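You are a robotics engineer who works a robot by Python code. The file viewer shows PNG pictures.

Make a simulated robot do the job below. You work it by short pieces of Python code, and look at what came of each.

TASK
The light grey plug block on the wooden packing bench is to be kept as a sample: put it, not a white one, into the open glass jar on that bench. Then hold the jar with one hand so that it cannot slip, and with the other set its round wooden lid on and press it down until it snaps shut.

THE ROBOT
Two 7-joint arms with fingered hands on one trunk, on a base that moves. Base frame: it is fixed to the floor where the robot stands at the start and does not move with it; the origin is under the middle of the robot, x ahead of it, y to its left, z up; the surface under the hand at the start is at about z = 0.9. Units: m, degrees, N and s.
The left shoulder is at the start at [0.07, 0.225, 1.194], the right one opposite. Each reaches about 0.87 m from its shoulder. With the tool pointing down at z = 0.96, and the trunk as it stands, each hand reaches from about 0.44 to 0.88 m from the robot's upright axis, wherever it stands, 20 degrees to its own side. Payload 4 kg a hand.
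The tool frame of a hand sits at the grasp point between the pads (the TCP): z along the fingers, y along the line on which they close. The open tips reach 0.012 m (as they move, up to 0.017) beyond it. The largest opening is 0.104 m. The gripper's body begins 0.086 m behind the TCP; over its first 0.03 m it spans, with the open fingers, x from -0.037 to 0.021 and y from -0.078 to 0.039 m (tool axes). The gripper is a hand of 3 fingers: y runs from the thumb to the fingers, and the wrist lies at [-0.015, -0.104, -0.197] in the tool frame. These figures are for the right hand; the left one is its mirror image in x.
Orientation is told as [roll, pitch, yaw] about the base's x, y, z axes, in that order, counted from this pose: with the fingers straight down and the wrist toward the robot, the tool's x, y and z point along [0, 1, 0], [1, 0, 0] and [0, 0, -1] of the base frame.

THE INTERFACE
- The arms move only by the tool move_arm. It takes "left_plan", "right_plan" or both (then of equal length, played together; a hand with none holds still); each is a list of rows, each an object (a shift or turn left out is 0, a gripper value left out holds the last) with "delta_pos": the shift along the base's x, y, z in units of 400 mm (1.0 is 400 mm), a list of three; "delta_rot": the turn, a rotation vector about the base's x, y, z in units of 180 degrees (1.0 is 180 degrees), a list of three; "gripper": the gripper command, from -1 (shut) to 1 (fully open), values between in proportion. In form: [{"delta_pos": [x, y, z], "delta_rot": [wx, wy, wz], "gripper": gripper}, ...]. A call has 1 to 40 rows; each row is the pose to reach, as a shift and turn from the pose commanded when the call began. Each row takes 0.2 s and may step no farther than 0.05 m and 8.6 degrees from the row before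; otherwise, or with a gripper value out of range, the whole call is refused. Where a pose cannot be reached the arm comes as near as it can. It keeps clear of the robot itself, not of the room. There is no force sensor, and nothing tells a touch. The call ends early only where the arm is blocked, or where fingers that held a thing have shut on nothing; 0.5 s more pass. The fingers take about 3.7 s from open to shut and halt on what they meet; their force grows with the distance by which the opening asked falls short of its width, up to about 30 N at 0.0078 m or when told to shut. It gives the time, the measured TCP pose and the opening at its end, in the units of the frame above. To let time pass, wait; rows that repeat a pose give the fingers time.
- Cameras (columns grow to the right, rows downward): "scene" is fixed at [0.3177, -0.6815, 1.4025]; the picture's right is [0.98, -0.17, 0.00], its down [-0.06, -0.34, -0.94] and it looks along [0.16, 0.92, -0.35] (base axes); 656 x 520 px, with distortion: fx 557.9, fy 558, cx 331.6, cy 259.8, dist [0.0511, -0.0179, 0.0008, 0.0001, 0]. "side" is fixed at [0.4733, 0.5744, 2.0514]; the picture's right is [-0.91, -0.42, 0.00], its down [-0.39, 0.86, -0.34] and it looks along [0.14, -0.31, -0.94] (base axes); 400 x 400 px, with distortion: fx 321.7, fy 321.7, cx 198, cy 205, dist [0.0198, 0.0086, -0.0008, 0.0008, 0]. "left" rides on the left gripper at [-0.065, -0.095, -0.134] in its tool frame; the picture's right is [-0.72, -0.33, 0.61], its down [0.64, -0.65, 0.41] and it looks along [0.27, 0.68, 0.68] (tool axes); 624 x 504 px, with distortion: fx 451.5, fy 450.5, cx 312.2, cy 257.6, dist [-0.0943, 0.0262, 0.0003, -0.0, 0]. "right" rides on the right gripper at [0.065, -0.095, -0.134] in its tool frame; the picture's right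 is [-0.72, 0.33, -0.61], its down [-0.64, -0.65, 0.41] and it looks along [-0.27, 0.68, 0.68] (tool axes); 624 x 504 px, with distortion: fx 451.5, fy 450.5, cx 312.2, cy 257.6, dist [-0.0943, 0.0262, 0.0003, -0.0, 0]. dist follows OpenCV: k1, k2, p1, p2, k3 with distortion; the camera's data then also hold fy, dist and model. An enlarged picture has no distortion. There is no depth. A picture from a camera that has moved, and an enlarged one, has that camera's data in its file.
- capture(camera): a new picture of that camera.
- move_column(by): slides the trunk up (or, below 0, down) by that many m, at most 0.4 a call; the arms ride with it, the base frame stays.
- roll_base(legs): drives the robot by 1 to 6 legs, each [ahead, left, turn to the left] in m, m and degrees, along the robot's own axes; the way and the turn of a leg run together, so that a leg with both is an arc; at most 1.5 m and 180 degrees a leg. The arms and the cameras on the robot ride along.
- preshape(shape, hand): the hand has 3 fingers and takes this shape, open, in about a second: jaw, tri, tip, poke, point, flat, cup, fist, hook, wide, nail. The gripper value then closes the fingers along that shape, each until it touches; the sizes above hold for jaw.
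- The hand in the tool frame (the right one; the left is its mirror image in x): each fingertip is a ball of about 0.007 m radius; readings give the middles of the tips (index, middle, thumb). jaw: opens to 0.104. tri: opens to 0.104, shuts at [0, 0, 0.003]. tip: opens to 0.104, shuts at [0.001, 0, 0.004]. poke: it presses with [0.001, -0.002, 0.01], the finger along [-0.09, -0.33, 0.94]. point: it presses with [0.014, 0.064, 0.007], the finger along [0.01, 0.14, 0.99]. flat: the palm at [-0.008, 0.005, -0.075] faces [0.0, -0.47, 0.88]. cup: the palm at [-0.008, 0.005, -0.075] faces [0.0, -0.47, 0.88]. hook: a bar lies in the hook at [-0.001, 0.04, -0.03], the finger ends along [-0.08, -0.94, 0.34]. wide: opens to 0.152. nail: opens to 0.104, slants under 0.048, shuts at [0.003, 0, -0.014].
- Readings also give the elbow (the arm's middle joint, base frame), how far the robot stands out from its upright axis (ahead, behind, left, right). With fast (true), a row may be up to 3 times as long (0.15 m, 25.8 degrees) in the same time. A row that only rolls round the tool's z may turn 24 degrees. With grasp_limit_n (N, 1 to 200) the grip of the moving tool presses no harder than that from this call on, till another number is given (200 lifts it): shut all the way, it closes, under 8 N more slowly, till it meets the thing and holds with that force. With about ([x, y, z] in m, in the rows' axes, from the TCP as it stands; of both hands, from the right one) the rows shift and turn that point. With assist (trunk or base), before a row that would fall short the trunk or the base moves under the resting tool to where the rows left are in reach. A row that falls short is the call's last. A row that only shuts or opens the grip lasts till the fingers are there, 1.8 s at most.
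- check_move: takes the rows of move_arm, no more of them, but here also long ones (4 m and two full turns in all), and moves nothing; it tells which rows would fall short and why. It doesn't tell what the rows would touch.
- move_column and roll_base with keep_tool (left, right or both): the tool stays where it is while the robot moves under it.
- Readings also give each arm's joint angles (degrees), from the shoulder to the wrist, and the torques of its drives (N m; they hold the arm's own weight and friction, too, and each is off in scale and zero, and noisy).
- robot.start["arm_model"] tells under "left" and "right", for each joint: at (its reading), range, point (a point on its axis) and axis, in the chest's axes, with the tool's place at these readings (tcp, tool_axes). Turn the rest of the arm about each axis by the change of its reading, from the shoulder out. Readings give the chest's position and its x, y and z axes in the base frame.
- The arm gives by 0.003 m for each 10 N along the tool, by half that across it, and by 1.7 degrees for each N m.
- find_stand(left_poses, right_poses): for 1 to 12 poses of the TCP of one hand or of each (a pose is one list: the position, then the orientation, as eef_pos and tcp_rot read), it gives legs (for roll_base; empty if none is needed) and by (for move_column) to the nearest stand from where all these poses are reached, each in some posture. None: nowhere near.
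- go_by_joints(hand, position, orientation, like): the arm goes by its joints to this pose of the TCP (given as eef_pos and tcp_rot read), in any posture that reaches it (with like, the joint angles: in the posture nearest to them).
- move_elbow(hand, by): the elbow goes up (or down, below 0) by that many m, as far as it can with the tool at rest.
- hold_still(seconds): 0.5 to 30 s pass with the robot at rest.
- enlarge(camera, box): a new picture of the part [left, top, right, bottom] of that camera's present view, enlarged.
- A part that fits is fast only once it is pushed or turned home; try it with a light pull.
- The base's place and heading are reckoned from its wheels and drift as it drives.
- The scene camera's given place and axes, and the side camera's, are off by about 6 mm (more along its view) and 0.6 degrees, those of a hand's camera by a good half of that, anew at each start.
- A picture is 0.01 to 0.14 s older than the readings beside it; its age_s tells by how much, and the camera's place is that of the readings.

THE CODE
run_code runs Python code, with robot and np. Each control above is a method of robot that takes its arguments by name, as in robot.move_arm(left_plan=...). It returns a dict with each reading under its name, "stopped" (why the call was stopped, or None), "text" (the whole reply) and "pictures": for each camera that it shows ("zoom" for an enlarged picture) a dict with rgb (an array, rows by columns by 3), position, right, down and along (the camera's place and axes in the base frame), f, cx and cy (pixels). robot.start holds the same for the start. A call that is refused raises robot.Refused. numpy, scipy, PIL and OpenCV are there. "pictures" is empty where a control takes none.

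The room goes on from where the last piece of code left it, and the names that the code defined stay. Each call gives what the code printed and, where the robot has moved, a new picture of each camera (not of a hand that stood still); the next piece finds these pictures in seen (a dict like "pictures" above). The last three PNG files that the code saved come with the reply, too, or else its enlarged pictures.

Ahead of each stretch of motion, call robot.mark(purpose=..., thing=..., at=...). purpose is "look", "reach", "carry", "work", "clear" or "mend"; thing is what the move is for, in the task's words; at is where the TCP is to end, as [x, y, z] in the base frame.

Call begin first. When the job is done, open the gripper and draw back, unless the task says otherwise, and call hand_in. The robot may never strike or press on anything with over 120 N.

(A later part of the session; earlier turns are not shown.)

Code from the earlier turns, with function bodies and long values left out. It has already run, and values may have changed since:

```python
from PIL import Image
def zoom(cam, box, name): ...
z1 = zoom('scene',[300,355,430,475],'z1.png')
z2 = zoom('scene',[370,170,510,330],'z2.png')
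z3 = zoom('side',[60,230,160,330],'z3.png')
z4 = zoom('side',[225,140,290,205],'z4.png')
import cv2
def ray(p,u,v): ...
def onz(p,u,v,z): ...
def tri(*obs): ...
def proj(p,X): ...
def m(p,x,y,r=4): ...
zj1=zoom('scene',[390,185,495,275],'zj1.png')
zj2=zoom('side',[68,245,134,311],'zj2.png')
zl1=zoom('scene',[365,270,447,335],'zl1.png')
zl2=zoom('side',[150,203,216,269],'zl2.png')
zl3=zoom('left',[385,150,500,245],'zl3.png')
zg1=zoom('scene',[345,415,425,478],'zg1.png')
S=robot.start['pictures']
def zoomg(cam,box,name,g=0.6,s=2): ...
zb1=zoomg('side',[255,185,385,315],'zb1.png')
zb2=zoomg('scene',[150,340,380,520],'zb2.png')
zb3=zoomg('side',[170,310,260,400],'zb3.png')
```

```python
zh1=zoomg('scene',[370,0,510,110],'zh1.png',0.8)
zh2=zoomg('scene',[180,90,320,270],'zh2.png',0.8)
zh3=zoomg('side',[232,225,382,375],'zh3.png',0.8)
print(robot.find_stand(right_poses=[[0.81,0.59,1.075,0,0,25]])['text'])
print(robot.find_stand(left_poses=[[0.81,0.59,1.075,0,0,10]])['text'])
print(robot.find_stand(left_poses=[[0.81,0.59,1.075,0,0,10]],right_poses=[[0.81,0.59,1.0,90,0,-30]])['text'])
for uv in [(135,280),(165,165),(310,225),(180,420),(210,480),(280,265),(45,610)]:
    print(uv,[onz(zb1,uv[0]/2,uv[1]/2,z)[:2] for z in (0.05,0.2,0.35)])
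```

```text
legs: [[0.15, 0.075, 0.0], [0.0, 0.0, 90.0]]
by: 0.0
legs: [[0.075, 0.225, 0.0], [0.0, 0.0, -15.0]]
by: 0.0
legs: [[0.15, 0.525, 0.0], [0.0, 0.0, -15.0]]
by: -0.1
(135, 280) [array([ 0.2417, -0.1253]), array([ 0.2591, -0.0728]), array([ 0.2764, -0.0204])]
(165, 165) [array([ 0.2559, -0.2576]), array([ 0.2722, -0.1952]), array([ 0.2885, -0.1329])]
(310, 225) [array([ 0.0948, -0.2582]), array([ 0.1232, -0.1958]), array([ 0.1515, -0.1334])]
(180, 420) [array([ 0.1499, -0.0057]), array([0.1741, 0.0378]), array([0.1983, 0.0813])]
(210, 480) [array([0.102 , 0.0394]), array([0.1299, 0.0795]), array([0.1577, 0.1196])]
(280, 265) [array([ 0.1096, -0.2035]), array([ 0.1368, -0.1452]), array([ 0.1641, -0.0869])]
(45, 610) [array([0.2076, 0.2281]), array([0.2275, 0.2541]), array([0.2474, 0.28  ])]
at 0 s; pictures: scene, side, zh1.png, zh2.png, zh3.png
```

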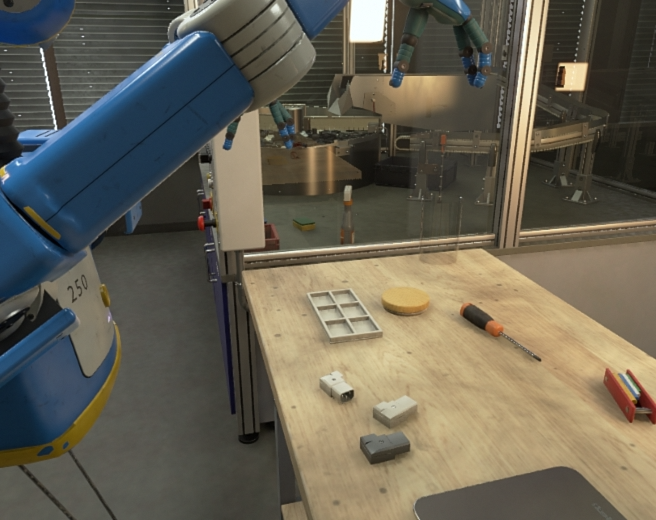

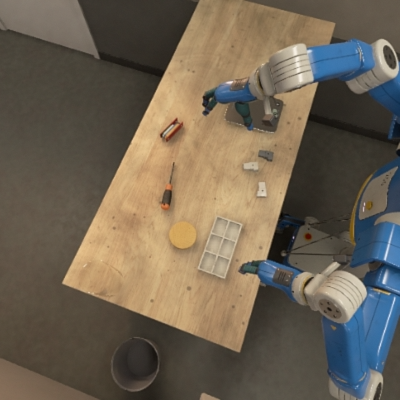

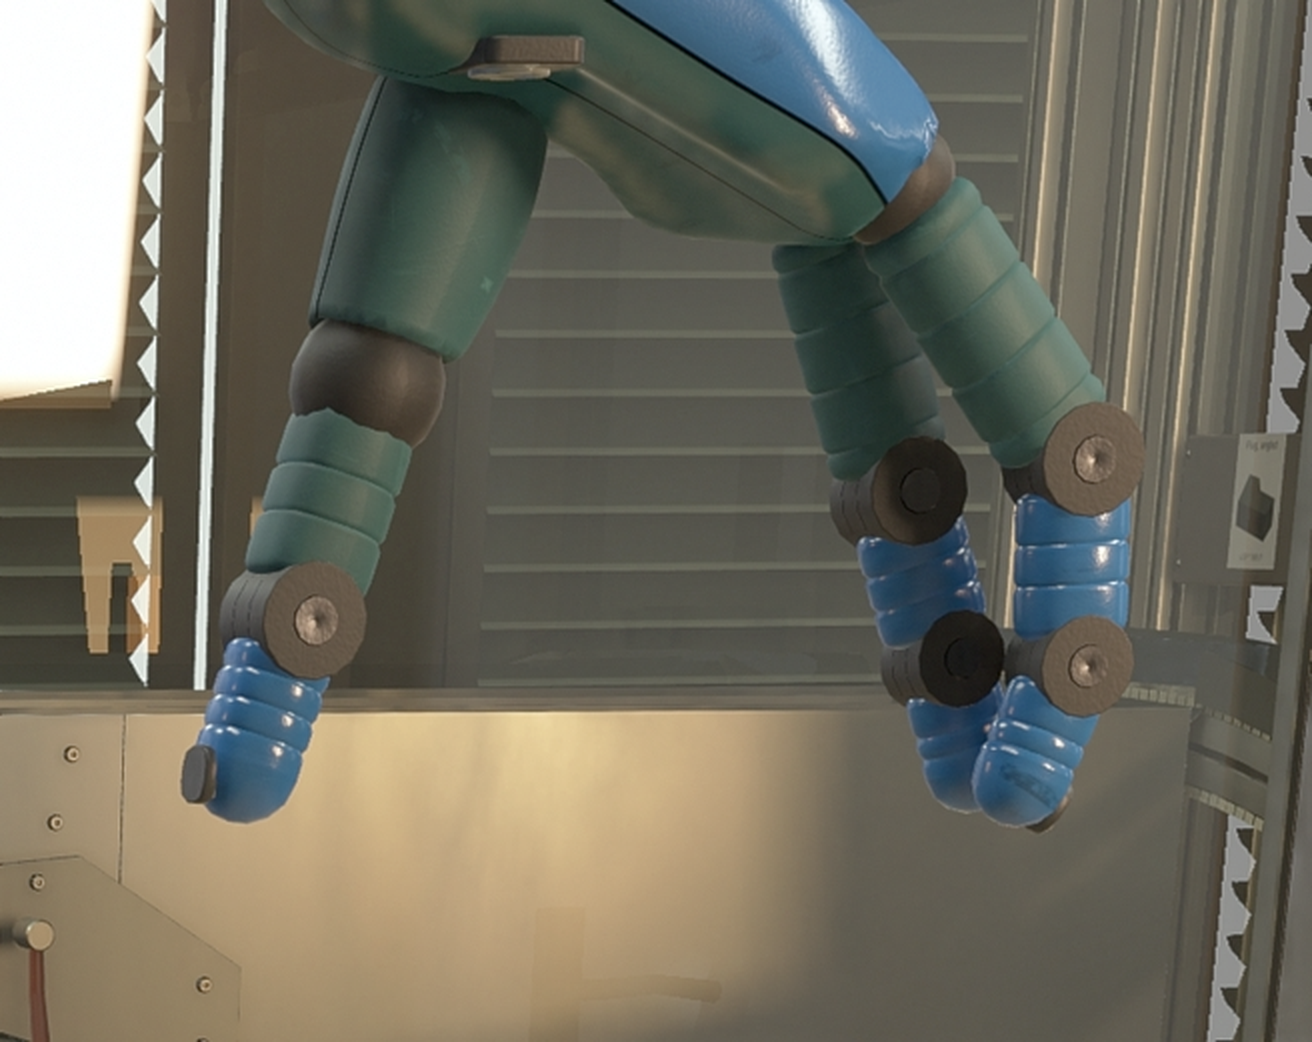

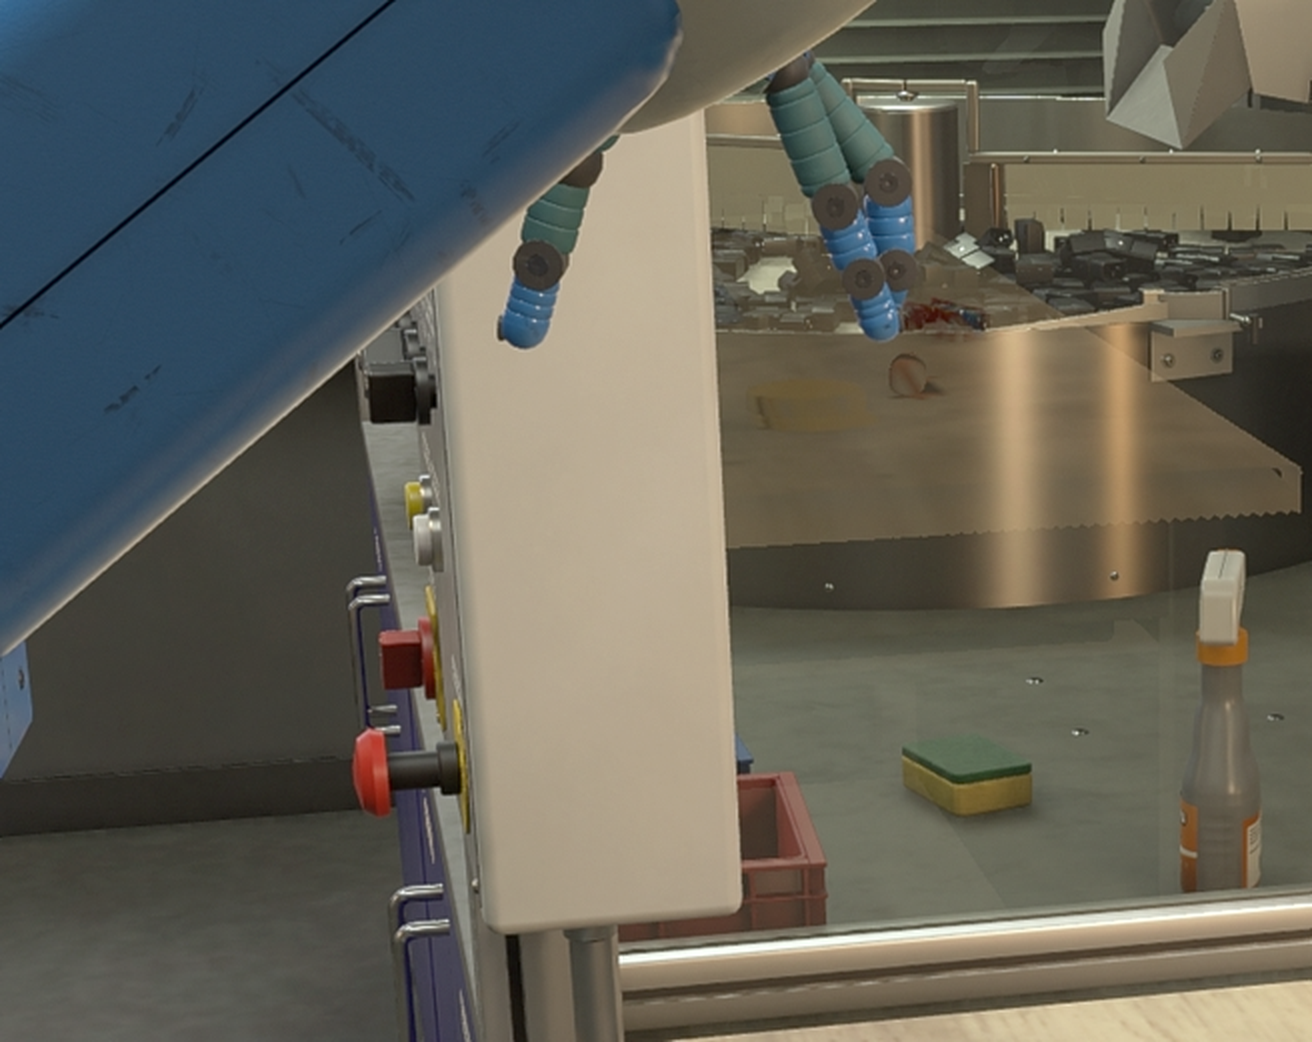

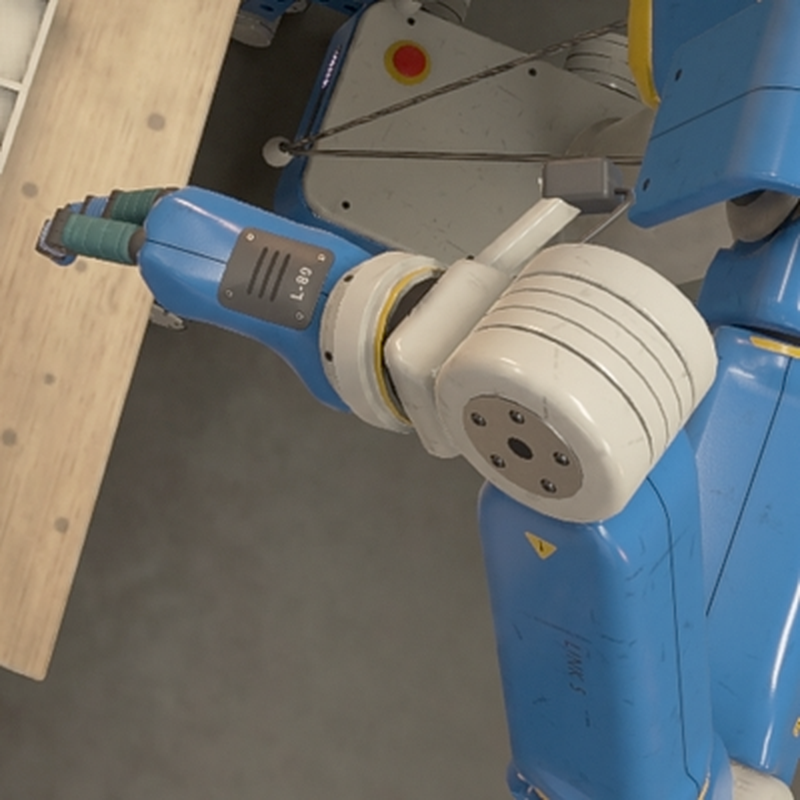

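```python
zw1=zoomg('side',[265,200,331,266],'zw1.png',0.5)
zw2=zoomg('left',[524,414,624,504],'zw2.png',0.5)
zw3=zoomg('side',[240,250,306,316],'zw3.png',0.5)
def ony(p,u,v,y):
    o,d=ray(p,u,v); return o+d*(y-o[1])/d[1]
for nm,uv in dict(shelfcorner=(750,947),legR=(830,925),legfar=(733,900),legtop=(722,420),legtopfar=(708,400),shelf2=(764,1040)).items():
    print(nm,[ony(zb2,uv[0]/2,uv[1]/2,y) for y in (0.4,0.5,0.55)])
print('panel',tri((zh2,741/2,912/2),(zb3,285/2,735/2)))
```

```text
shelfcorner [array([0.3839, 0.4   , 0.3737]), array([0.39  , 0.5   , 0.2786]), array([0.393, 0.55 , 0.231])]
legR [array([0.4183, 0.4   , 0.38  ]), array([0.4276, 0.5   , 0.2854]), array([0.4323, 0.55  , 0.2382])]
legfar [array([0.3775, 0.4   , 0.4   ]), array([0.383 , 0.5   , 0.3073]), array([0.3858, 0.55  , 0.261 ])]
legtop [array([0.3809, 0.4   , 0.6401]), array([0.3867, 0.5   , 0.5696]), array([0.3897, 0.55  , 0.5344])]
legtopfar [array([0.3757, 0.4   , 0.6502]), array([0.381 , 0.5   , 0.5806]), array([0.3837, 0.55  , 0.5458])]
shelf2 [array([0.3883, 0.4   , 0.322 ]), array([0.3949, 0.5   , 0.2221]), array([0.3981, 0.55  , 0.1721])]
panel (array([0.3803, 0.7612, 0.9114]), [0.0064, 0.0064])
at 0 s; pictures: zw1.png, zw2.png, zw3.png
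```

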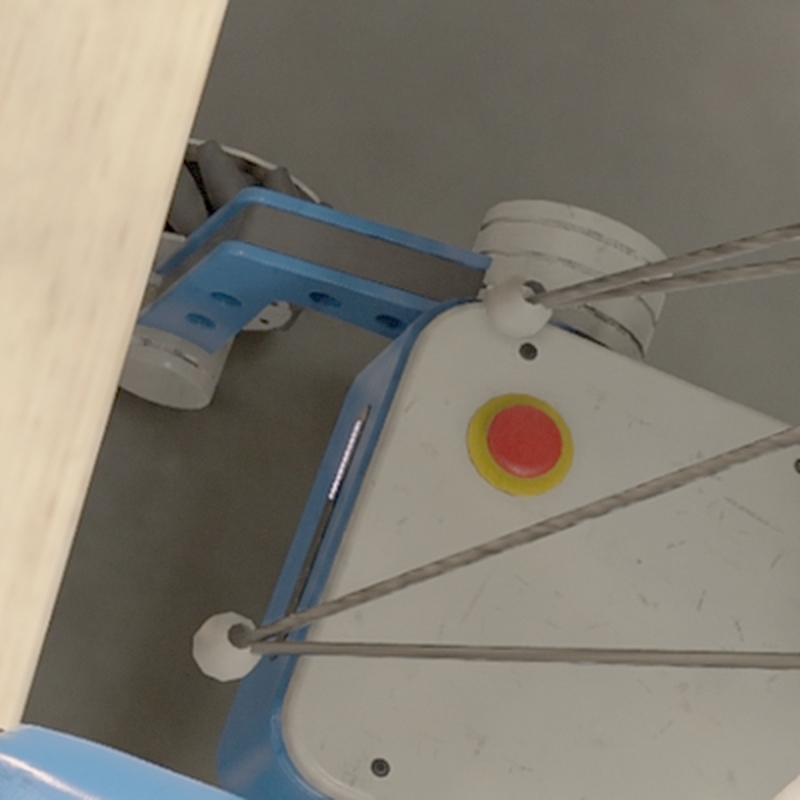

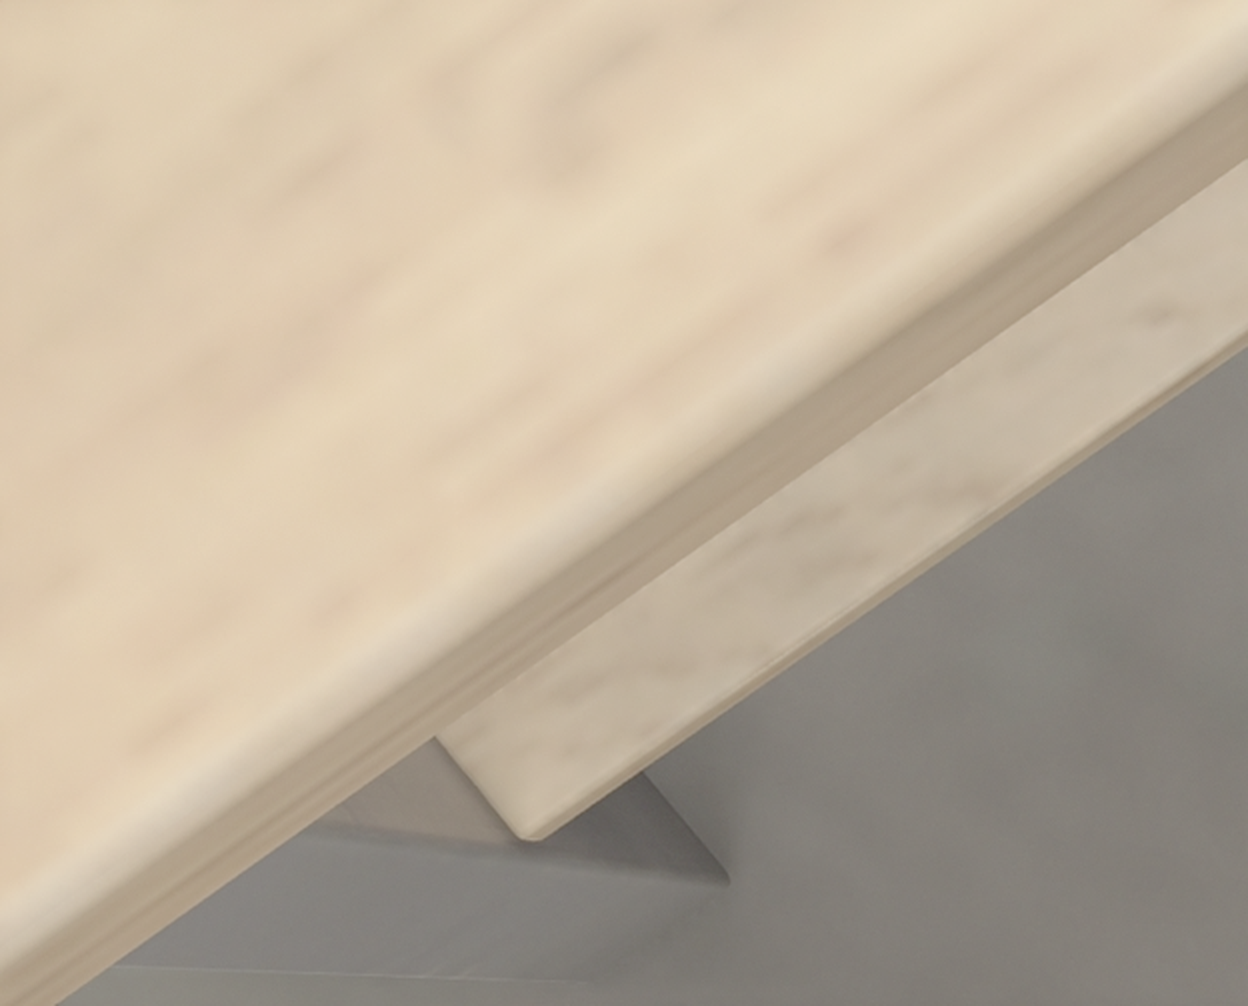

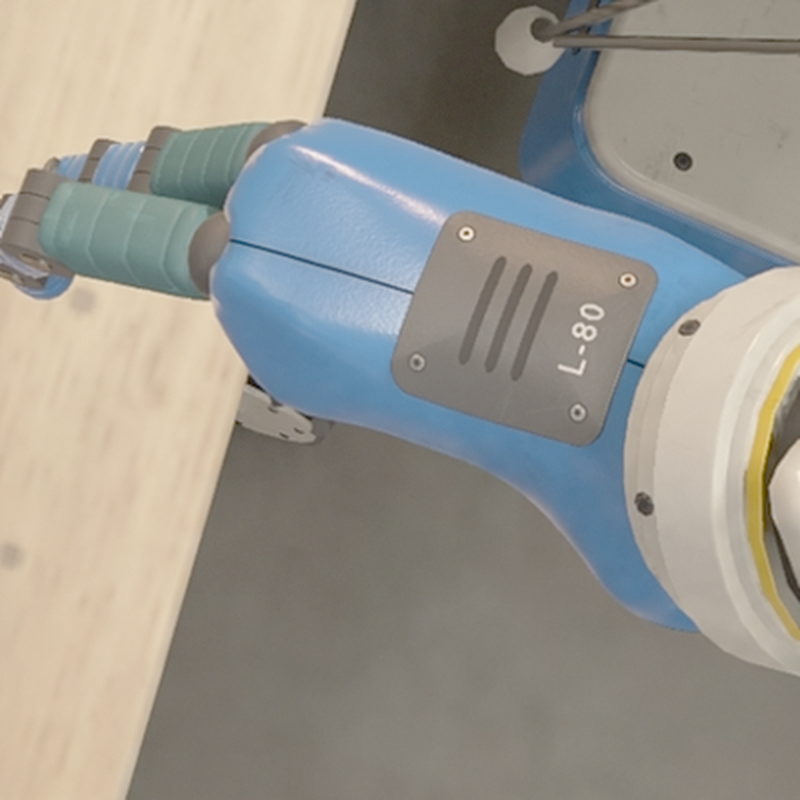

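```python
print('shelf corner',tri((zb2,375,473.5),(zw2,262,419)))
print('leg foot',onz(zw2,365,441,0))
print('hub',[onz(zw1,168/2,370/2,z) for z in (0.06,0.08,0.1)])
print('wheel rear R',[onz(zw1,295/2,310/2,z) for z in (0.04,0.08)],'wheel top R',[onz(zw1,195/2,140/2,z) for z in (0.12,0.16)])
print('wheel L rear',[onz(zw3,320/2,436/2,z) for z in (0.06,0.08)])
from scipy.spatial.transform import Rotation as Ro, Slerp
from scipy.optimize import least_squares
AM=robot.start['arm_model']
R0=np.array([[0,1,0],[1,0,0],[0,0,-1.]]).T
def rpy2R(r): return Ro.from_euler('xyz',r,degrees=True).as_matrix()@R0
def R2rpy(R): return Ro.from_matrix(R@R0.T).as_euler('xyz',degrees=True)
def rod(a,t):
    K=np.array([[0,-a[2],a[1]],[a[2],0,-a[0]],[-a[1],a[0],0]]);return np.eye(3)+np.sin(t)*K+(1-np.cos(t))*K@K
def fk(h,q,ch):
    M=AM[h];R=ch[1].copy();t=ch[0].copy();pts=[];axs=[]
    for i in range(7):
        a=np.array(M['axis'][i]);a=a/np.linalg.norm(a);p=np.array(M['point'][i])
        pts.append(R@p+t);axs.append(R@a)
        Ri=rod(a,np.radians(q[i]-M['at'][i]));t=t+R@(p-Ri@p);R=R@Ri
    return R@np.array(M['tcp'])+t,R@np.array(M['tool_axes']).T,np.array(pts),np.array(axs)
def chest(r): return (np.array(r['chest position'],float),np.array(r['chest axes'],float).T)
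st=robot.start
for h in('left','right'):
    p,R,pts,ax=fk(h,st[h+'_joint angles'],chest(st));print(h,p,R2rpy(R),pts[3],st[h+'_eef_pos'])
def jac(h,q,ch):
    p,R,pts,ax=fk(h,q,ch);return p,R,pts,np.vstack([np.cross(ax,p-pts).T,ax.T])
def ik(h,P,Rt,q0,ch,it=60):
    q=np.array(q0,float);lo,hi=np.array(AM[h]['range']).T
    for _ in range(it):
        p,R,pts,J=jac(h,q,ch)
        e=np.r_[P-p,0.3*Ro.from_matrix(Rt@R.T).as_rotvec()];J=J.copy();J[3:]*=0.3
        if np.linalg.norm(e)<1e-4:break
        dq=np.degrees(J.T@np.linalg.solve(J@J.T+1e-4*np.eye(6),e))
        dq*=min(1,15/np.abs(dq).max());q=np.clip(q+dq,lo+1,hi-1)
    return q,np.linalg.norm(e),pts
def chestat(x,y,hd,z=1.1933): return (np.array([x+0.002,y+0.004,z]),rod([0,0,1],np.radians(hd)))
def family(h,P,Rt,ch,n=60):
    rng=np.random.default_rng(0);lo,hi=np.array(AM[h]['range']).T;out=[]
    for _ in range(n):
        q,e,pts=ik(h,np.array(P,float),Rt,rng.uniform(lo,hi),ch)
        if e<5e-4:out.append(np.r_[q,pts[3]])
    out=np.array(out)
    return out[np.argsort(out[:,2])] if len(out) else out
def sideR(h,yaw,pitch):
    c,s=np.cos(np.radians(yaw)),np.sin(np.radians(yaw));cp,sp=np.cos(np.radians(pitch)),np.sin(np.radians(pitch))
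    z=np.array([c*cp,s*cp,-sp]);y=np.array([s,-c,0]) if h=='right' else np.array([-s,c,0])
    return np.stack([np.cross(y,z),y,z],1)
np.set_printoptions(linewidth=160,precision=3)
ch=chestat(0.05,0.35,3,1.19)
print(family('left',[0.81,0.591,1.075],rpy2R([0,0,0]),ch)[::2])
print(family('right',[0.81,0.591,1.0],sideR('right',63,15),ch)[::2])
```

```text
shelf corner (array([0.3903, 0.5208, 0.2587]), [0.0009, 0.0009])
leg foot [0.3911 0.5271 0.    ]
hub [array([ 0.2287, -0.128 ,  0.06  ]), array([ 0.2312, -0.1209,  0.08  ]), array([ 0.2336, -0.1138,  0.1   ])]
wheel rear R [array([ 0.1758, -0.1945,  0.04  ]), array([ 0.1817, -0.1792,  0.08  ])] wheel top R [array([ 0.2653, -0.2294,  0.12  ]), array([ 0.2696, -0.2128,  0.16  ])]
wheel L rear [array([0.1797, 0.2282, 0.06  ]), array([0.1826, 0.2317, 0.08  ])]
left [0.3626 0.4105 1.237 ] [ 0.0549 -0.0837  0.0606] [0.0856 0.5456 1.1909] [0.3652, 0.4131, 1.2339]
right [0.6067 0.1106 1.3653] [ 0.0926 -0.1345  0.0287] [ 0.3372 -0.1353  1.4104] [0.6096, 0.1131, 1.3635]
[[ 115.393   42.06  -134.196   60.883  129.404  -34.641   23.424    0.401    0.663    1.359]
 [ 111.704   45.    -124.842   61.064  118.315  -38.449   27.746    0.402    0.68     1.346]
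 [ 108.567   46.805 -117.577   61.204  110.925  -41.575   30.008    0.402    0.692    1.334]
 [  80.036   45.608  -57.422   61.108   66.263  -68.252   29.21     0.413    0.725    1.214]
 [  69.528   34.072  -26.838   60.55    42.513  -80.846   19.856    0.422    0.693    1.149]
 [  67.442   28.54   -16.115   60.374 -147.041   84.476 -164.929    0.425    0.673    1.131]
 [  66.87    26.131  -11.749   60.341 -151.12    85.751 -167.065    0.426    0.663    1.124]
 [  67.006   12.001   12.837   60.327    4.794  -89.841   -0.565    0.432    0.6      1.104]
 [  73.753   -1.865   41.172   60.761  -21.657  -87.573  -15.933    0.434    0.529    1.119]
 [  86.332  -10.2     71.375   61.32   134.939   79.409  151.521    0.431    0.477    1.165]
 [ 111.928   -6.472  125.412   61.003  -82.595  -56.943  -40.198    0.421    0.457    1.28 ]]
[[ 105.153   -4.893 -145.423   49.818   14.27   -32.812 -122.772    0.429    0.299    1.226]
 [  87.51     7.451 -102.532   50.557   -0.365  -35.619 -161.893    0.457    0.226    1.167]
 [  82.502    8.145  -92.363   50.609   -3.774  -35.431 -171.       0.456    0.216    1.145]
 [  72.764    6.78   -72.525   50.51   -10.185  -34.154  171.       0.446    0.209    1.1  ]
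 [  72.763    6.78   -72.523   50.51   -10.186  -34.154  171.       0.446    0.209    1.1  ]
 [  66.425    3.782  -58.675   50.337  -14.409  -32.597  158.14     0.433    0.213    1.071]
 [  63.725    1.829  -52.205   50.185  -16.253  -31.669  151.969    0.425    0.217    1.058]
 [  54.306  -10.725  -21.683   49.593  -23.069  -26.178  121.274    0.384    0.258    1.019]]
at 0 s; pictures: none, as the robot has not moved
```

```python
def ortho(p,cx,cy,z,half,n=800,grid=0.01):
    # x up, y to the left
    a=np.linspace(half,-half,n)
    X,Y=np.meshgrid(cx+a,cy+a,indexing='ij')
    uv=proj(p,np.stack([X.ravel(),Y.ravel(),np.full(n*n,z)],1)).reshape(n,n,2).astype(np.float32)
    im=cv2.remap(p['rgb'],uv[...,0],uv[...,1],cv2.INTER_CUBIC)
    if grid:
        o=im.copy()
        for v in np.arange(np.ceil((cx-half)/grid),(cx+half)/grid):
            r=int(round((cx+half-v*grid)/(2*half)*(n-1)));cv2.line(o,(0,r),(n,r),(0,0,255),1);cv2.putText(o,'%.2f'%(v*grid),(2,r-2),0,0.4,(0,0,0),1)
        for v in np.arange(np.ceil((cy-half)/grid),(cy+half)/grid):
            c=int(round((cy+half-v*grid)/(2*half)*(n-1)));cv2.line(o,(c,0),(c,n),(0,0,255),1);cv2.putText(o,'%.2f'%(v*grid),(c+2,n-4),0,0.4,(0,0,0),1)
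        im=cv2.addWeighted(im,0.5,o,0.5,0)
    return im
Image.fromarray(ortho(z4,0.495,-0.065,0.929,0.08)).save('o1.png')
Image.fromarray(ortho(z1,0.495,-0.065,0.929,0.08)).save('o2.png')
np.set_printoptions(precision=4)
c=onz(zg1,213,325,0.9245);print(c,[ (z,onz(zg1,212,410,z)) for z in (0.904,0.907,0.91)])
print(proj(zh1,np.array(st['right_eef_pos'])+np.array(st['right_fingertips'])@rpy2R(st['right_tcp_rot']).T)*2)
print(proj(zh2,np.array(st['left_eef_pos'])+np.array(st['left_fingertips'])@rpy2R(st['left_tcp_rot']).T)*2)
```

```text
[ 0.4679 -0.1145  0.9245] [(0.904, array([ 0.4694, -0.1097,  0.904 ])), (0.907, array([ 0.4685, -0.1131,  0.907 ])), (0.91, array([ 0.4676, -0.1165,  0.91  ]))]
[[ 987.1916  792.3551]
 [1033.3738  799.3585]
 [ 261.0897  798.7735]]
[[877.6312 338.8445]
 [875.2888 333.9699]
 [519.7767 340.3673]]
at 0 s; pictures: o1.png, o2.png
```

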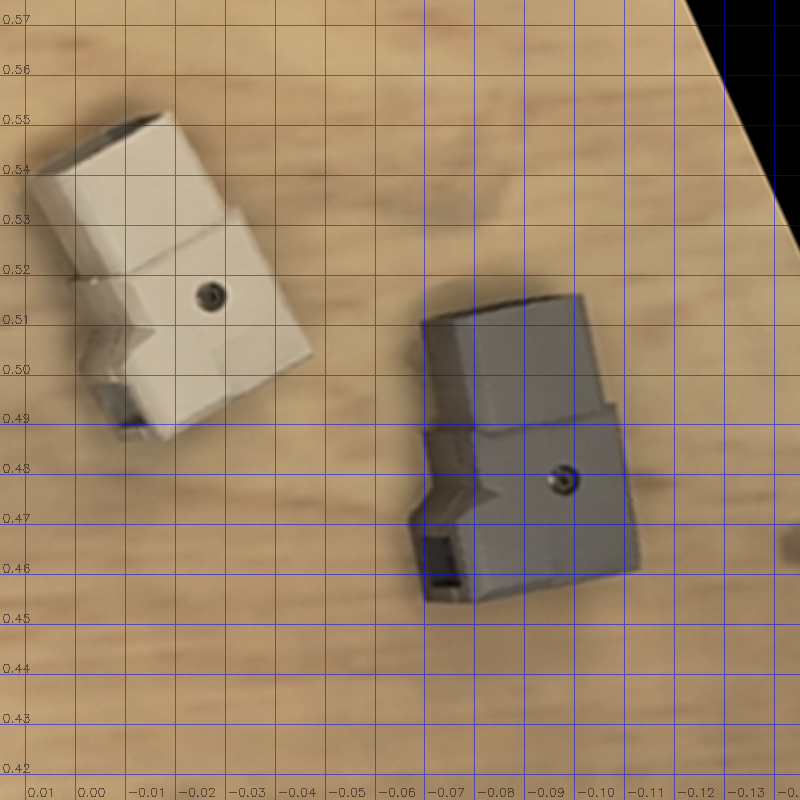

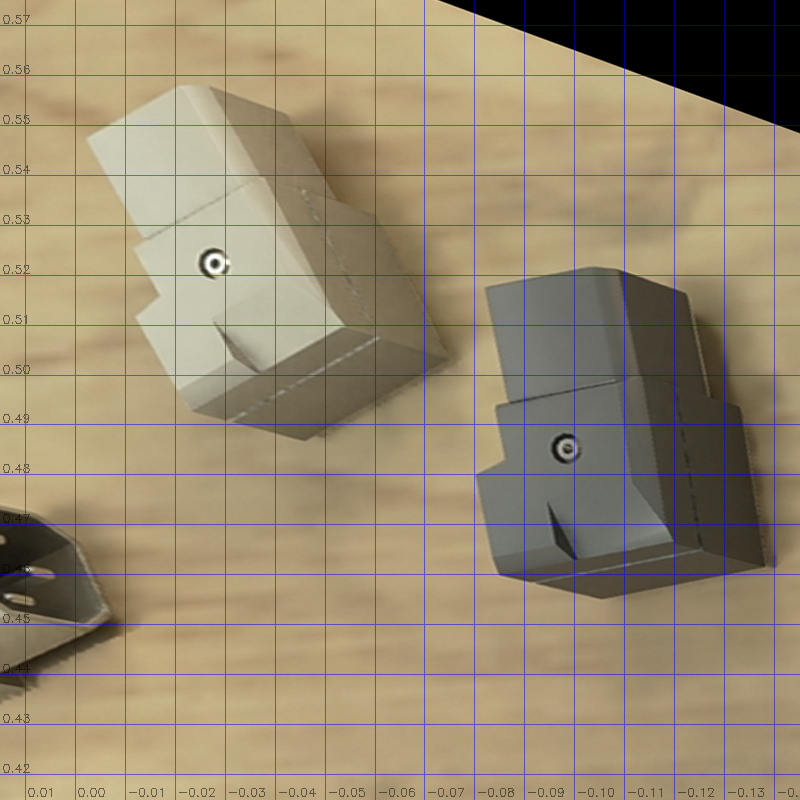

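```python
np.set_printoptions(precision=3)
def ease(n):
    t=np.arange(1,n+1)/n; return 0.5*(t+(3*t**2-2*t**3))
def bez(P,s):
    P=[np.array(p,float) for p in P]
    while len(P)>1: P=[a+(b-a)*s for a,b in zip(P[:-1],P[1:])]
    return P[0]
def path(P,Ra,Rb,n):
    w=Ro.from_matrix(Rb@Ra.T).as_rotvec()
    return [(bez(P,s),Ro.from_rotvec(w*s).as_matrix()@Ra) for s in ease(n)]
def sim(h,poses,q,ch,every=3):
    out=[]
    for i,(P,R) in enumerate(poses):
        q,e,pts=ik(h,P,R,q,ch);out.append(pts)
        if every and (i%every==0 or i==len(poses)-1): print(i,P,np.round(q),'e%.4f'%e,'elb',pts[3],'wr',pts[5])
    return q,out
ch0=chest(st); ch1=chestat(0.055,0.33,5,1.19)
pR=np.array(st['right_eef_pos']);pL=np.array(st['left_eef_pos'])
Rpark=sideR('right',40,25);Ppark=np.array([0.62,-0.33,1.12])
pa=path([pR,[0.66,-0.25,1.33],Ppark],rpy2R([0,0,0]),Rpark,18)
q,_=sim('right',pa,st['right_joint angles'],ch0)
P1=ch1[1]@(Ppark-ch0[0])+ch1[0];R1=ch1[1]@Rpark
Rg=sideR('right',63,15);J=np.array([0.81,0.591,1.0])
print()
q2,_=sim('right',path([P1,J-0.2*Rg[:,2],J],R1,Rg,18),q,ch1)
print()
Rp=rpy2R([0,0,-79])
q3,_=sim('left',path([pL,[0.5,0.1,1.15],[0.486,-0.096,1.0]],rpy2R([0,0,0]),Rp,18)+path([[0.486,-0.096,1.0],[0.486,-0.096,0.92]],Rp,Rp,3),st['left_joint angles'],ch0)
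for yaw,pit in [(63,15),(50,15),(75,15),(63,30)]:
    print(yaw,pit);print(family('right',J,sideR('right',yaw,pit),ch1,40)[::2])
```

```text
0 [0.613 0.09  1.361] [ 124.   23.  -68.   50.  -98.   94. -125.] e0.0000 elb [ 0.346 -0.167  1.408] wr [0.505 0.071 1.556]
3 [ 0.624 -0.005  1.346] [ 115.   44.  -66.   75.  -99.   89. -111.] e0.0000 elb [ 0.353 -0.289  1.39 ] wr [ 0.5   -0.04   1.529]
6 [ 0.634 -0.113  1.316] [ 104.   64.  -62.   95. -102.   80.  -99.] e0.0000 elb [ 0.318 -0.403  1.348] wr [ 0.488 -0.162  1.478]
9 [ 0.638 -0.209  1.268] [  89.   82.  -60.  108. -108.   64.  -86.] e0.0000 elb [ 0.25  -0.482  1.308] wr [ 0.467 -0.265  1.402]
12 [ 0.634 -0.277  1.208] [  74.   95.  -61.  117. -120.   46.  -65.] e0.0000 elb [ 0.183 -0.518  1.289] wr [ 0.443 -0.331  1.313]
15 [ 0.625 -0.317  1.15 ] [  60.  100.  -61.  122. -146.   36.  -35.] e0.0000 elb [ 0.151 -0.529  1.278] wr [ 0.421 -0.362  1.23 ]
17 [ 0.62 -0.33  1.12] [  53.  101.  -61.  123. -161.   35.  -17.] e0.0000 elb [ 0.146 -0.532  1.27 ] wr [ 0.411 -0.369  1.19 ]

0 [0.703 0.08  1.113] [  53.   97.  -61.  124. -162.   39.  -18.] e0.0000 elb [ 0.261 -0.183  1.255] wr [0.498 0.02  1.181]
3 [0.711 0.177 1.094] [  47.   78.  -50.  125. -163.   53.  -26.] e0.0078 elb [ 0.326 -0.158  1.176] wr [0.508 0.107 1.159]
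6 [0.725 0.294 1.071] [  55.   58.  -58.  118. -163.   62.  -24.] e0.0580 elb [ 0.4   -0.085  1.128] wr [0.524 0.211 1.131]
9 [0.747 0.407 1.047] [ 113.   33. -130.  103. -163.   56.   40.] e0.0514 elb [0.46  0.115 1.338] wr [0.55  0.31  1.098]
12 [0.773 0.5   1.025] [ 119.    6. -146.   82. -163.   46.   63.] e0.0115 elb [0.433 0.261 1.323] wr [0.582 0.392 1.07 ]
15 [0.798 0.565 1.008] [ 111.   -2. -146.   62. -163.   39.   59.] e0.0003 elb [0.436 0.286 1.263] wr [0.614 0.444 1.047]
17 [0.81  0.591 1.   ] [ 105.   -5. -146.   50. -162.   34.   56.] e0.0001 elb [0.435 0.293 1.227] wr [0.629 0.465 1.037]

0 [0.374 0.393 1.228] [  -0.   86.   51.  123.   96. -102.   29.] e0.0000 elb [0.088 0.545 1.196] wr [0.27  0.413 1.426]
3 [0.408 0.308 1.203] [  3.  97.  35. 127. 102. -83.  31.] e0.0001 elb [0.098 0.539 1.253] wr [0.31  0.347 1.4  ]
6 [0.443 0.201 1.164] [ -5. 131.  25. 127. 120. -42.  20.] e0.0000 elb [0.108 0.46  1.409] wr [0.359 0.265 1.362]
9 [0.47  0.095 1.117] [-35. 146.  49. 120. 123. -29.  11.] e0.0011 elb [0.201 0.399 1.426] wr [0.407 0.18  1.315]
12 [0.484 0.002 1.066] [-65. 146.  77. 111. 109. -34.   9.] e0.0941 elb [0.257 0.416 1.358] wr [0.448 0.166 1.295]
15 [ 0.487 -0.067  1.021] [-65. 146.  74. 107. 116. -27.  -5.] e0.2055 elb [0.257 0.416 1.357] wr [0.47  0.185 1.291]
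18 [ 0.486 -0.096  0.976] [-65. 146.  71. 107. 119. -21. -12.] e0.2653 elb [0.257 0.417 1.355] wr [0.475 0.196 1.274]
20 [ 0.486 -0.096  0.92 ] [-65. 146.  65. 108. 110. -13.  -6.] e0.3024 elb [0.258 0.419 1.353] wr [0.474 0.209 1.241]
63 15
[[ 102.581   -1.451 -137.115   50.295   14.443  -35.029 -132.403    0.446    0.276    1.221]
 [  87.141    7.659 -101.721   50.892    0.806  -37.579 -163.363    0.467    0.219    1.165]
 [  72.501    6.826  -72.119   50.83   -10.308  -36.269  171.       0.456    0.202    1.099]
 [  65.744    3.504  -57.365   50.645  -15.583  -34.514  157.902    0.441    0.206    1.068]
 [  64.106    2.321  -53.478   50.516  163.      33.889  -25.578    0.436    0.209    1.06 ]
 [  54.152  -10.631  -21.933   49.916  -26.197  -27.685  124.62     0.392    0.249    1.019]]
50 15
[[ 100.059   -5.103 -129.23    45.52    31.441  -46.143 -151.082    0.436    0.292    1.203]
 [  91.762   -0.333 -109.592   45.875 -163.      50.118   17.211    0.45     0.264    1.174]
 [  86.454    0.996  -98.229   45.96     8.68   -51.371 -169.825    0.452    0.252    1.153]
 [  85.542    1.116  -96.317   45.969    7.282  -51.502 -171.       0.452    0.25     1.15 ]
 [  71.746   -0.932  -67.09    45.857  -14.142  -50.649  170.729    0.438    0.24     1.09 ]
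 [  68.462   -2.634  -59.506   45.7    -19.744  -49.532  166.098    0.431    0.242    1.076]
 [  62.722   -7.109  -44.642   45.404  -30.758  -46.407  157.314    0.413    0.252    1.052]
 [  61.845   -8.013  -42.075   45.363  -32.657  -45.752  155.845    0.41     0.254    1.048]]
75 15
[[  97.894    4.356 -131.224   47.84   -15.489  -26.27  -118.164    0.461    0.244    1.208]
 [  85.896   10.685 -101.728   48.255  -16.152  -22.297 -151.519    0.472    0.202    1.163]
 [  78.997   11.214  -86.474   48.295  -13.779  -20.384 -171.       0.469    0.19     1.133]
 [  73.235   10.137  -73.599   48.215  -10.209  -19.073  171.       0.462    0.186    1.106]
 [  66.121    6.641  -56.451   48.005   -3.635  -18.044  145.07     0.448    0.19     1.073]]
63 30
[[ 110.561   -5.013 -146.      49.065 -133.548   21.74    22.476    0.428    0.3      1.253]
 [ 105.436    0.831 -130.744   49.368   41.903  -27.249 -171.       0.446    0.272    1.242]
 [ 105.435    0.832 -130.742   49.368   41.902  -27.25  -171.       0.446    0.272    1.242]
 [  93.089    7.333 -102.565   49.81    30.255  -35.874  166.782    0.466    0.231    1.197]
 [  79.82     7.08   -75.216   49.801 -163.      41.505  -33.625    0.464    0.213    1.137]
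 [  78.23     6.583  -71.814   49.793   15.206  -42.006  143.867    0.462    0.213    1.13 ]
 [  68.217    0.55   -48.394   49.36     2.5    -43.817  126.412    0.441    0.224    1.082]
 [  59.19   -14.151  -13.878   48.76   163.      41.561  -78.722    0.396    0.27     1.042]
 [  58.382  -22.       3.208   48.696  -25.767  -38.67    89.832    0.375    0.298    1.041]]
at 0 s; pictures: none, as the robot has not moved
```

```python
CMD={'left':[pL.copy(),rpy2R(st['left_tcp_rot'])],'right':[pR.copy(),rpy2R(st['right_tcp_rot'])]}
def rows(h,poses,grip=None):
    p0,Ra=CMD[h];out=[]
    for i,(P,R) in enumerate(poses):
        d={'delta_pos':((np.array(P)-p0)/0.4).tolist(),'delta_rot':(Ro.from_matrix(R@Ra.T).as_rotvec()/np.pi).tolist()}
        if grip is not None: d['gripper']=float(grip[i] if np.ndim(grip) else grip)
        out.append(d)
    return out
pl=path([pL,[0.5,0.1,1.15],[0.486,-0.096,1.0]],rpy2R([0,0,0]),Rp,18)+path([[0.486,-0.096,1.0],[0.486,-0.096,0.92]],Rp,Rp,3)
Rpark=sideR('right',40,35)
pa=path([pR,[0.66,-0.25,1.33],Ppark],rpy2R([0,0,0]),Rpark,18);pa+=[pa[-1]]*3
print(robot.check_move(left_plan=rows('left',pl),right_plan=rows('right',pa))['text'])
print(family('left',[0.486,-0.096,0.92],Rp,ch0,80)[::2])
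print('yaw 11');print(family('left',[0.486,-0.096,0.92],rpy2R([0,0,11]),ch0,40)[::2])
print('lid');print(family('left',[0.646,0.335,0.925],rpy2R([0,0,-15]),ch1,60)[::2])
```

```text
every row is in reach
left fingertips at the last pose, as now bent (base frame): [[0.49, -0.155, 0.919], [0.507, -0.152, 0.918], [0.473, -0.039, 0.92]]
right fingertips at the last pose, as now bent (base frame): [[0.66, -0.372, 1.124], [0.654, -0.378, 1.109], [0.582, -0.285, 1.119]]
[[ 122.337   21.242 -134.53   100.132   55.894   10.5     64.675    0.37     0.171    1.372]
 [ 118.247   25.115 -129.231  100.3     21.03     6.777   95.189    0.379    0.196    1.358]
 [ 117.931   25.383 -128.805  100.308 -163.      -6.631  -81.077    0.38     0.198    1.357]
 [ 116.859   26.27  -127.466  100.356    3.764    6.374  111.073    0.382    0.204    1.353]
 [ 115.213   27.545 -125.368  100.432  163.      -6.611  -49.754    0.385    0.212    1.347]
 [ 113.503   28.769 -123.251  100.491  -34.207    7.55   145.866    0.388    0.221    1.341]
 [ 107.841   32.128 -116.291  100.678  -64.311   12.777  171.       0.395    0.246    1.317]
 [  52.342   24.332  -49.615  100.263 -115.779   71.15   171.       0.352    0.292    1.035]
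 [  39.784    8.836  -32.321   99.619   49.382  -88.237  -20.217    0.304    0.23     0.965]
 [  35.292    0.296  -25.004   99.341 -138.949   95.141  152.89     0.279    0.191    0.946]
 [  30.927  -11.21   -16.206   99.048   29.104 -102.18   -37.245    0.248    0.137    0.937]
 [  28.72   -19.887   -9.772   98.896   19.477 -105.836  -45.611    0.227    0.097    0.941]
 [  28.327  -22.      -8.176   98.867   17.051 -106.506  -47.735    0.222    0.087    0.943]]
yaw 11
[[ 131.699    5.079 -126.048  102.872   82.334  -46.188  136.264    0.327    0.071    1.383]
 [ 100.021   19.272  -98.586  103.696 -119.806   80.696  -56.588    0.407    0.185    1.261]
 [  70.957   16.885  -72.721  103.567 -143.939  103.93   -77.063    0.395    0.22     1.107]
 [  55.211    9.359  -59.087  103.116 -163.     112.111  -94.229    0.353    0.205    1.023]
 [  32.438  -10.35   -41.056  102.111  160.719  111.446 -126.803    0.247    0.131    0.939]
 [  22.434  -22.     -34.537  101.519  -35.182 -104.643   39.54     0.191    0.08     0.932]]
lid
[[ 126.676   15.219 -140.672   96.002 -122.344   16.17   -61.626    0.398    0.497    1.379]
 [ 124.176   18.266 -137.066   96.153   60.423  -19.637  111.753    0.404    0.516    1.373]
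 [ 113.49    27.755 -122.666   96.636   62.102  -32.679   95.776    0.422    0.579    1.337]
 [ 111.998   28.723 -120.743   96.7     61.824  -34.295   94.244    0.424    0.586    1.331]
 [  86.53    35.88   -89.267   97.134 -126.822   57.411 -105.96     0.43     0.66     1.215]
 [  69.417   32.406  -68.305   96.921 -135.919   70.757 -118.957    0.416    0.669    1.126]
 [  43.273    8.965  -32.692   95.788 -163.      89.595 -150.401    0.352    0.585    0.977]
 [  43.273    8.964  -32.692   95.788 -163.      89.596 -150.401    0.352    0.585    0.977]
 [  38.28    -0.689  -23.878   95.479    7.032  -91.844   18.931    0.329    0.54     0.954]
 [  32.219  -22.      -6.352   95.05   -13.803  -90.497   -3.085    0.284    0.437    0.951]]
at 0 s; pictures: scene, side
```

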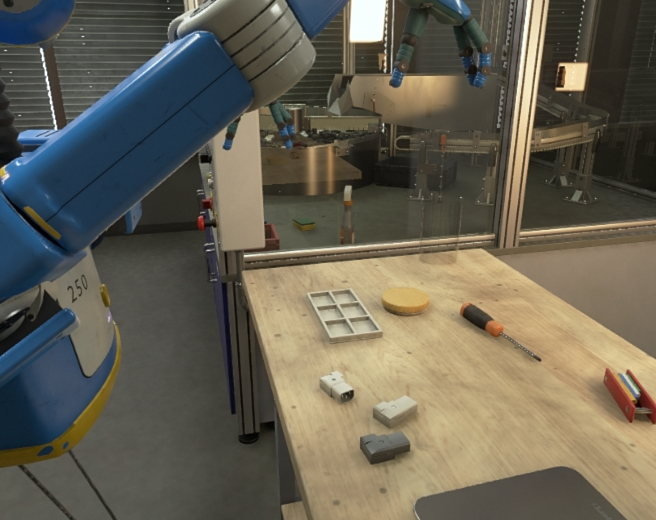

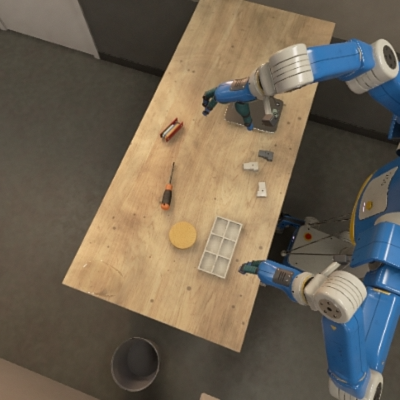

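```python
def steps(poses,h):
    P=[CMD[h][0]]+[p for p,_ in poses];R=[CMD[h][1]]+[r for _,r in poses]
    return max(np.linalg.norm(np.diff(P,axis=0),axis=1)),max(np.degrees(Ro.from_matrix(b@a.T).magnitude()) for a,b in zip(R[:-1],R[1:]))
def segd(A,B):
    s=np.linspace(0,1,12)[:,None]
    a=np.vstack([p+(q-p)*s for p,q in zip(A[:-1],A[1:])]);b=np.vstack([p+(q-p)*s for p,q in zip(B[:-1],B[1:])])
    return np.linalg.norm(a[:,None]-b[None],axis=2).min()
n=20
pl=path([pL,[0.56,0.30,1.13],[0.50,-0.06,1.07],[0.486,-0.096,0.985]],CMD['left'][1],Rp,n)
Ppark=np.array([0.66,-0.33,1.12])
pa=path([pR,[0.67,-0.30,1.35],Ppark],CMD['right'][1],Rpark,n)
ql,ol=sim('left',pl,st['left_joint angles'],ch0,2);qr,orr=sim('right',pa,st['right_joint angles'],ch0,2)
print(steps(pl,'left'),steps(pa,'right'))
print([round(segd([a[1],a[3],a[5],p[0]],[b[1],b[3],b[5],r[0]]),2) for a,b,p,r in zip(ol,orr,pl,pa)])
```

```text
0 [0.381 0.403 1.225] [  -1.   86.   50.  121.   95. -101.   27.] e0.0000 elb [0.088 0.546 1.195] wr [0.278 0.422 1.423]
2 [0.419 0.37  1.202] [  1.  91.  38. 121.  96. -89.  25.] e0.0000 elb [0.095 0.544 1.219] wr [0.318 0.4   1.4  ]
4 [0.455 0.318 1.175] [  6. 104.  20. 122. 102. -69.  23.] e0.0000 elb [0.101 0.532 1.284] wr [0.359 0.362 1.373]
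6 [0.483 0.25  1.146] [-10. 131.  20. 120. 121. -39.  13.] e0.0000 elb [0.119 0.46  1.406] wr [0.395 0.308 1.344]
8 [0.5   0.171 1.117] [-27. 144.  33. 118. 128. -28.   7.] e0.0000 elb [0.175 0.41  1.432] wr [0.423 0.242 1.314]
10 [0.506 0.09  1.088] [-54. 146.  63. 114. 110. -33.  17.] e0.0078 elb [0.24  0.409 1.385] wr [0.442 0.179 1.287]
12 [0.504 0.017 1.06 ] [-65. 146.  75. 110. 104. -34.  17.] e0.0911 elb [0.257 0.416 1.357] wr [0.456 0.173 1.289]
14 [ 0.498 -0.039  1.034] [-65. 146.  75. 108. 106. -29.  11.] e0.1688 elb [0.257 0.416 1.357] wr [0.463 0.179 1.29 ]
16 [ 0.492 -0.074  1.011] [-65. 146.  74. 107. 110. -26.   2.] e0.2210 elb [0.257 0.417 1.357] wr [0.469 0.185 1.287]
18 [ 0.487 -0.092  0.992] [-65. 146.  72. 107. 116. -23.  -8.] e0.2514 elb [0.257 0.417 1.356] wr [0.474 0.191 1.282]
19 [ 0.486 -0.096  0.985] [-65. 146.  72. 106. 119. -22. -12.] e0.2603 elb [0.257 0.417 1.356] wr [0.476 0.194 1.279]
0 [0.613 0.09  1.363] [ 125.   23.  -68.   49.  -98.   94. -126.] e0.0000 elb [ 0.345 -0.162  1.409] wr [0.506 0.073 1.558]
2 [0.622 0.03  1.358] [ 120.   35.  -67.   64.  -98.   93. -119.] e0.0000 elb [ 0.354 -0.235  1.403] wr [0.507 0.007 1.549]
4 [ 0.631 -0.039  1.349] [ 114.   47.  -65.   76.  -99.   90. -113.] e0.0000 elb [ 0.349 -0.309  1.387] wr [ 0.507 -0.069  1.532]
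6 [ 0.641 -0.11   1.333] [ 108.   59.  -64.   86. -100.   85. -108.] e0.0000 elb [ 0.33  -0.375  1.365] wr [ 0.505 -0.147  1.507]
8 [ 0.649 -0.175  1.31 ] [ 101.   70.  -62.   93. -102.   78. -103.] e0.0000 elb [ 0.3   -0.429  1.339] wr [ 0.501 -0.217  1.472]
10 [ 0.655 -0.23   1.28 ] [  93.   79.  -61.   99. -104.   69.  -96.] e0.0000 elb [ 0.265 -0.469  1.316] wr [ 0.494 -0.274  1.429]
12 [ 0.659 -0.273  1.244] [  85.   86.  -61.  104. -108.   60.  -88.] e0.0000 elb [ 0.233 -0.495  1.299] wr [ 0.487 -0.316  1.38 ]
14 [ 0.661 -0.302  1.205] [  78.   91.  -63.  108. -114.   51.  -76.] e0.0000 elb [ 0.208 -0.51   1.287] wr [ 0.479 -0.342  1.328]
16 [ 0.661 -0.319  1.166] [  71.   93.  -64.  111. -124.   45.  -62.] e0.0000 elb [ 0.194 -0.517  1.277] wr [ 0.471 -0.355  1.279]
18 [ 0.661 -0.328  1.133] [  65.   93.  -64.  113. -135.   42.  -49.] e0.0000 elb [ 0.189 -0.521  1.266] wr [ 0.465 -0.359  1.237]
19 [ 0.66 -0.33  1.12] [  63.   93.  -64.  114. -139.   41.  -43.] e0.0000 elb [ 0.188 -0.523  1.26 ] wr [ 0.462 -0.36   1.221]
(np.float64(0.04368498879060043), np.float64(4.9213886716918065)) (np.float64(0.03663892707592989), np.float64(4.5576646450998455))
[np.float64(0.41), np.float64(0.42), np.float64(0.43), np.float64(0.43), np.float64(0.43), np.float64(0.44), np.float64(0.43), np.float64(0.43), np.float64(0.42), np.float64(0.41), np.float64(0.4), np.float64(0.39), np.float64(0.38), np.float64(0.36), np.float64(0.35), np.float64(0.34), np.float64(0.33), np.float64(0.33), np.float64(0.32), np.float64(0.32)]
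at 0 s; pictures: none, as the robot has not moved
```

```python
n=22
for c1,c2 in [([0.66,0.38,1.13],[0.53,-0.04,1.08]),([0.72,0.40,1.12],[0.55,-0.02,1.08])]:
    pl=path([pL,c1,c2,[0.486,-0.096,0.985]],CMD['left'][1],Rp,n)
    ql,ol=sim('left',pl,st['left_joint angles'],ch0,2);print(steps(pl,'left'))
```

```text
0 [0.387 0.41  1.226] [  -1.   86.   49.  120.   94. -101.   26.] e0.0000 elb [0.088 0.545 1.197] wr [0.284 0.428 1.423]
2 [0.437 0.394 1.206] [  1.  93.  36. 116.  96. -88.  21.] e0.0001 elb [0.096 0.543 1.226] wr [0.336 0.422 1.404]
4 [0.486 0.362 1.183] [  8. 109.  12. 112. 107. -65.  15.] e0.0000 elb [0.099 0.524 1.309] wr [0.389 0.402 1.38 ]
6 [0.524 0.312 1.157] [-16. 131.  20. 108. 128. -42.   0.] e0.0000 elb [0.13  0.463 1.4  ] wr [0.433 0.364 1.355]
8 [0.546 0.244 1.132] [-31. 140.  31. 106. 136. -34.  -7.] e0.0000 elb [0.178 0.428 1.415] wr [0.464 0.31  1.329]
10 [0.553 0.167 1.106] [-44. 146.  46. 105. 133. -31.  -6.] e0.0015 elb [0.222 0.406 1.405] wr [0.482 0.246 1.304]
12 [0.546 0.089 1.081] [-65. 146.  72. 103. 114. -37.   4.] e0.0352 elb [0.257 0.417 1.356] wr [0.487 0.202 1.291]
14 [0.532 0.019 1.056] [-65. 146.  73. 104. 114. -33.   3.] e0.1159 elb [0.257 0.417 1.356] wr [0.484 0.198 1.294]
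16 [ 0.515 -0.035  1.032] [-65. 146.  74. 105. 114. -29.   1.] e0.1791 elb [0.257 0.417 1.357] wr [0.48  0.194 1.293]
18 [ 0.5   -0.071  1.011] [-65. 146.  73. 106. 115. -26.  -3.] e0.2238 elb [0.257 0.417 1.356] wr [0.477 0.192 1.288]
20 [ 0.49  -0.091  0.992] [-65. 146.  72. 106. 118. -23.  -9.] e0.2516 elb [0.257 0.417 1.356] wr [0.476 0.193 1.282]
21 [ 0.486 -0.096  0.985] [-65. 146.  72. 106. 119. -22. -12.] e0.2603 elb [0.257 0.417 1.356] wr [0.476 0.194 1.279]
(np.float64(0.04153413602113009), np.float64(4.475545768775495))
0 [0.392 0.411 1.225] [  -1.   87.   48.  119.   94. -100.   25.] e0.0000 elb [0.089 0.545 1.199] wr [0.288 0.43  1.423]
2 [0.452 0.399 1.204] [  2.  95.  32. 113.  96. -84.  20.] e0.0000 elb [0.098 0.542 1.238] wr [0.35  0.428 1.401]
4 [0.509 0.371 1.179] [ -1. 123.   9. 107. 120. -51.   6.] e0.0000 elb [0.101 0.491 1.372] wr [0.412 0.411 1.376]
6 [0.553 0.324 1.153] [-26. 135.  25. 100. 134. -40.  -6.] e0.0001 elb [0.154 0.451 1.403] wr [0.462 0.377 1.351]
8 [0.578 0.259 1.127] [-38. 143.  35.  97. 141. -35. -14.] e0.0000 elb [0.201 0.421 1.407] wr [0.496 0.324 1.325]
10 [0.583 0.182 1.102] [-53. 146.  53.  97. 133. -35. -11.] e0.0042 elb [0.239 0.411 1.385] wr [0.511 0.264 1.3  ]
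12 [0.571 0.103 1.078] [-65. 146.  70.  98. 121. -36.  -4.] e0.0508 elb [0.257 0.417 1.355] wr [0.51  0.228 1.294]
14 [0.551 0.031 1.054] [-65. 146.  72. 100. 119. -32.  -4.] e0.1212 elb [0.257 0.417 1.356] wr [0.499 0.214 1.295]
16 [ 0.527 -0.026  1.032] [-65. 146.  73. 103. 118. -29.  -4.] e0.1791 elb [0.257 0.417 1.356] wr [0.489 0.203 1.293]
18 [ 0.506 -0.066  1.01 ] [-65. 146.  73. 105. 117. -26.  -6.] e0.2224 elb [0.257 0.417 1.356] wr [0.481 0.197 1.288]
20 [ 0.491 -0.089  0.992] [-65. 146.  72. 106. 118. -23. -10.] e0.2510 elb [0.257 0.417 1.356] wr [0.477 0.194 1.282]
21 [ 0.486 -0.096  0.985] [-65. 146.  72. 106. 119. -22. -12.] e0.2603 elb [0.257 0.417 1.356] wr [0.476 0.194 1.279]
(np.float64(0.04172486895580905), np.float64(4.475545768775495))
at 0 s; pictures: none, as the robot has not moved
```

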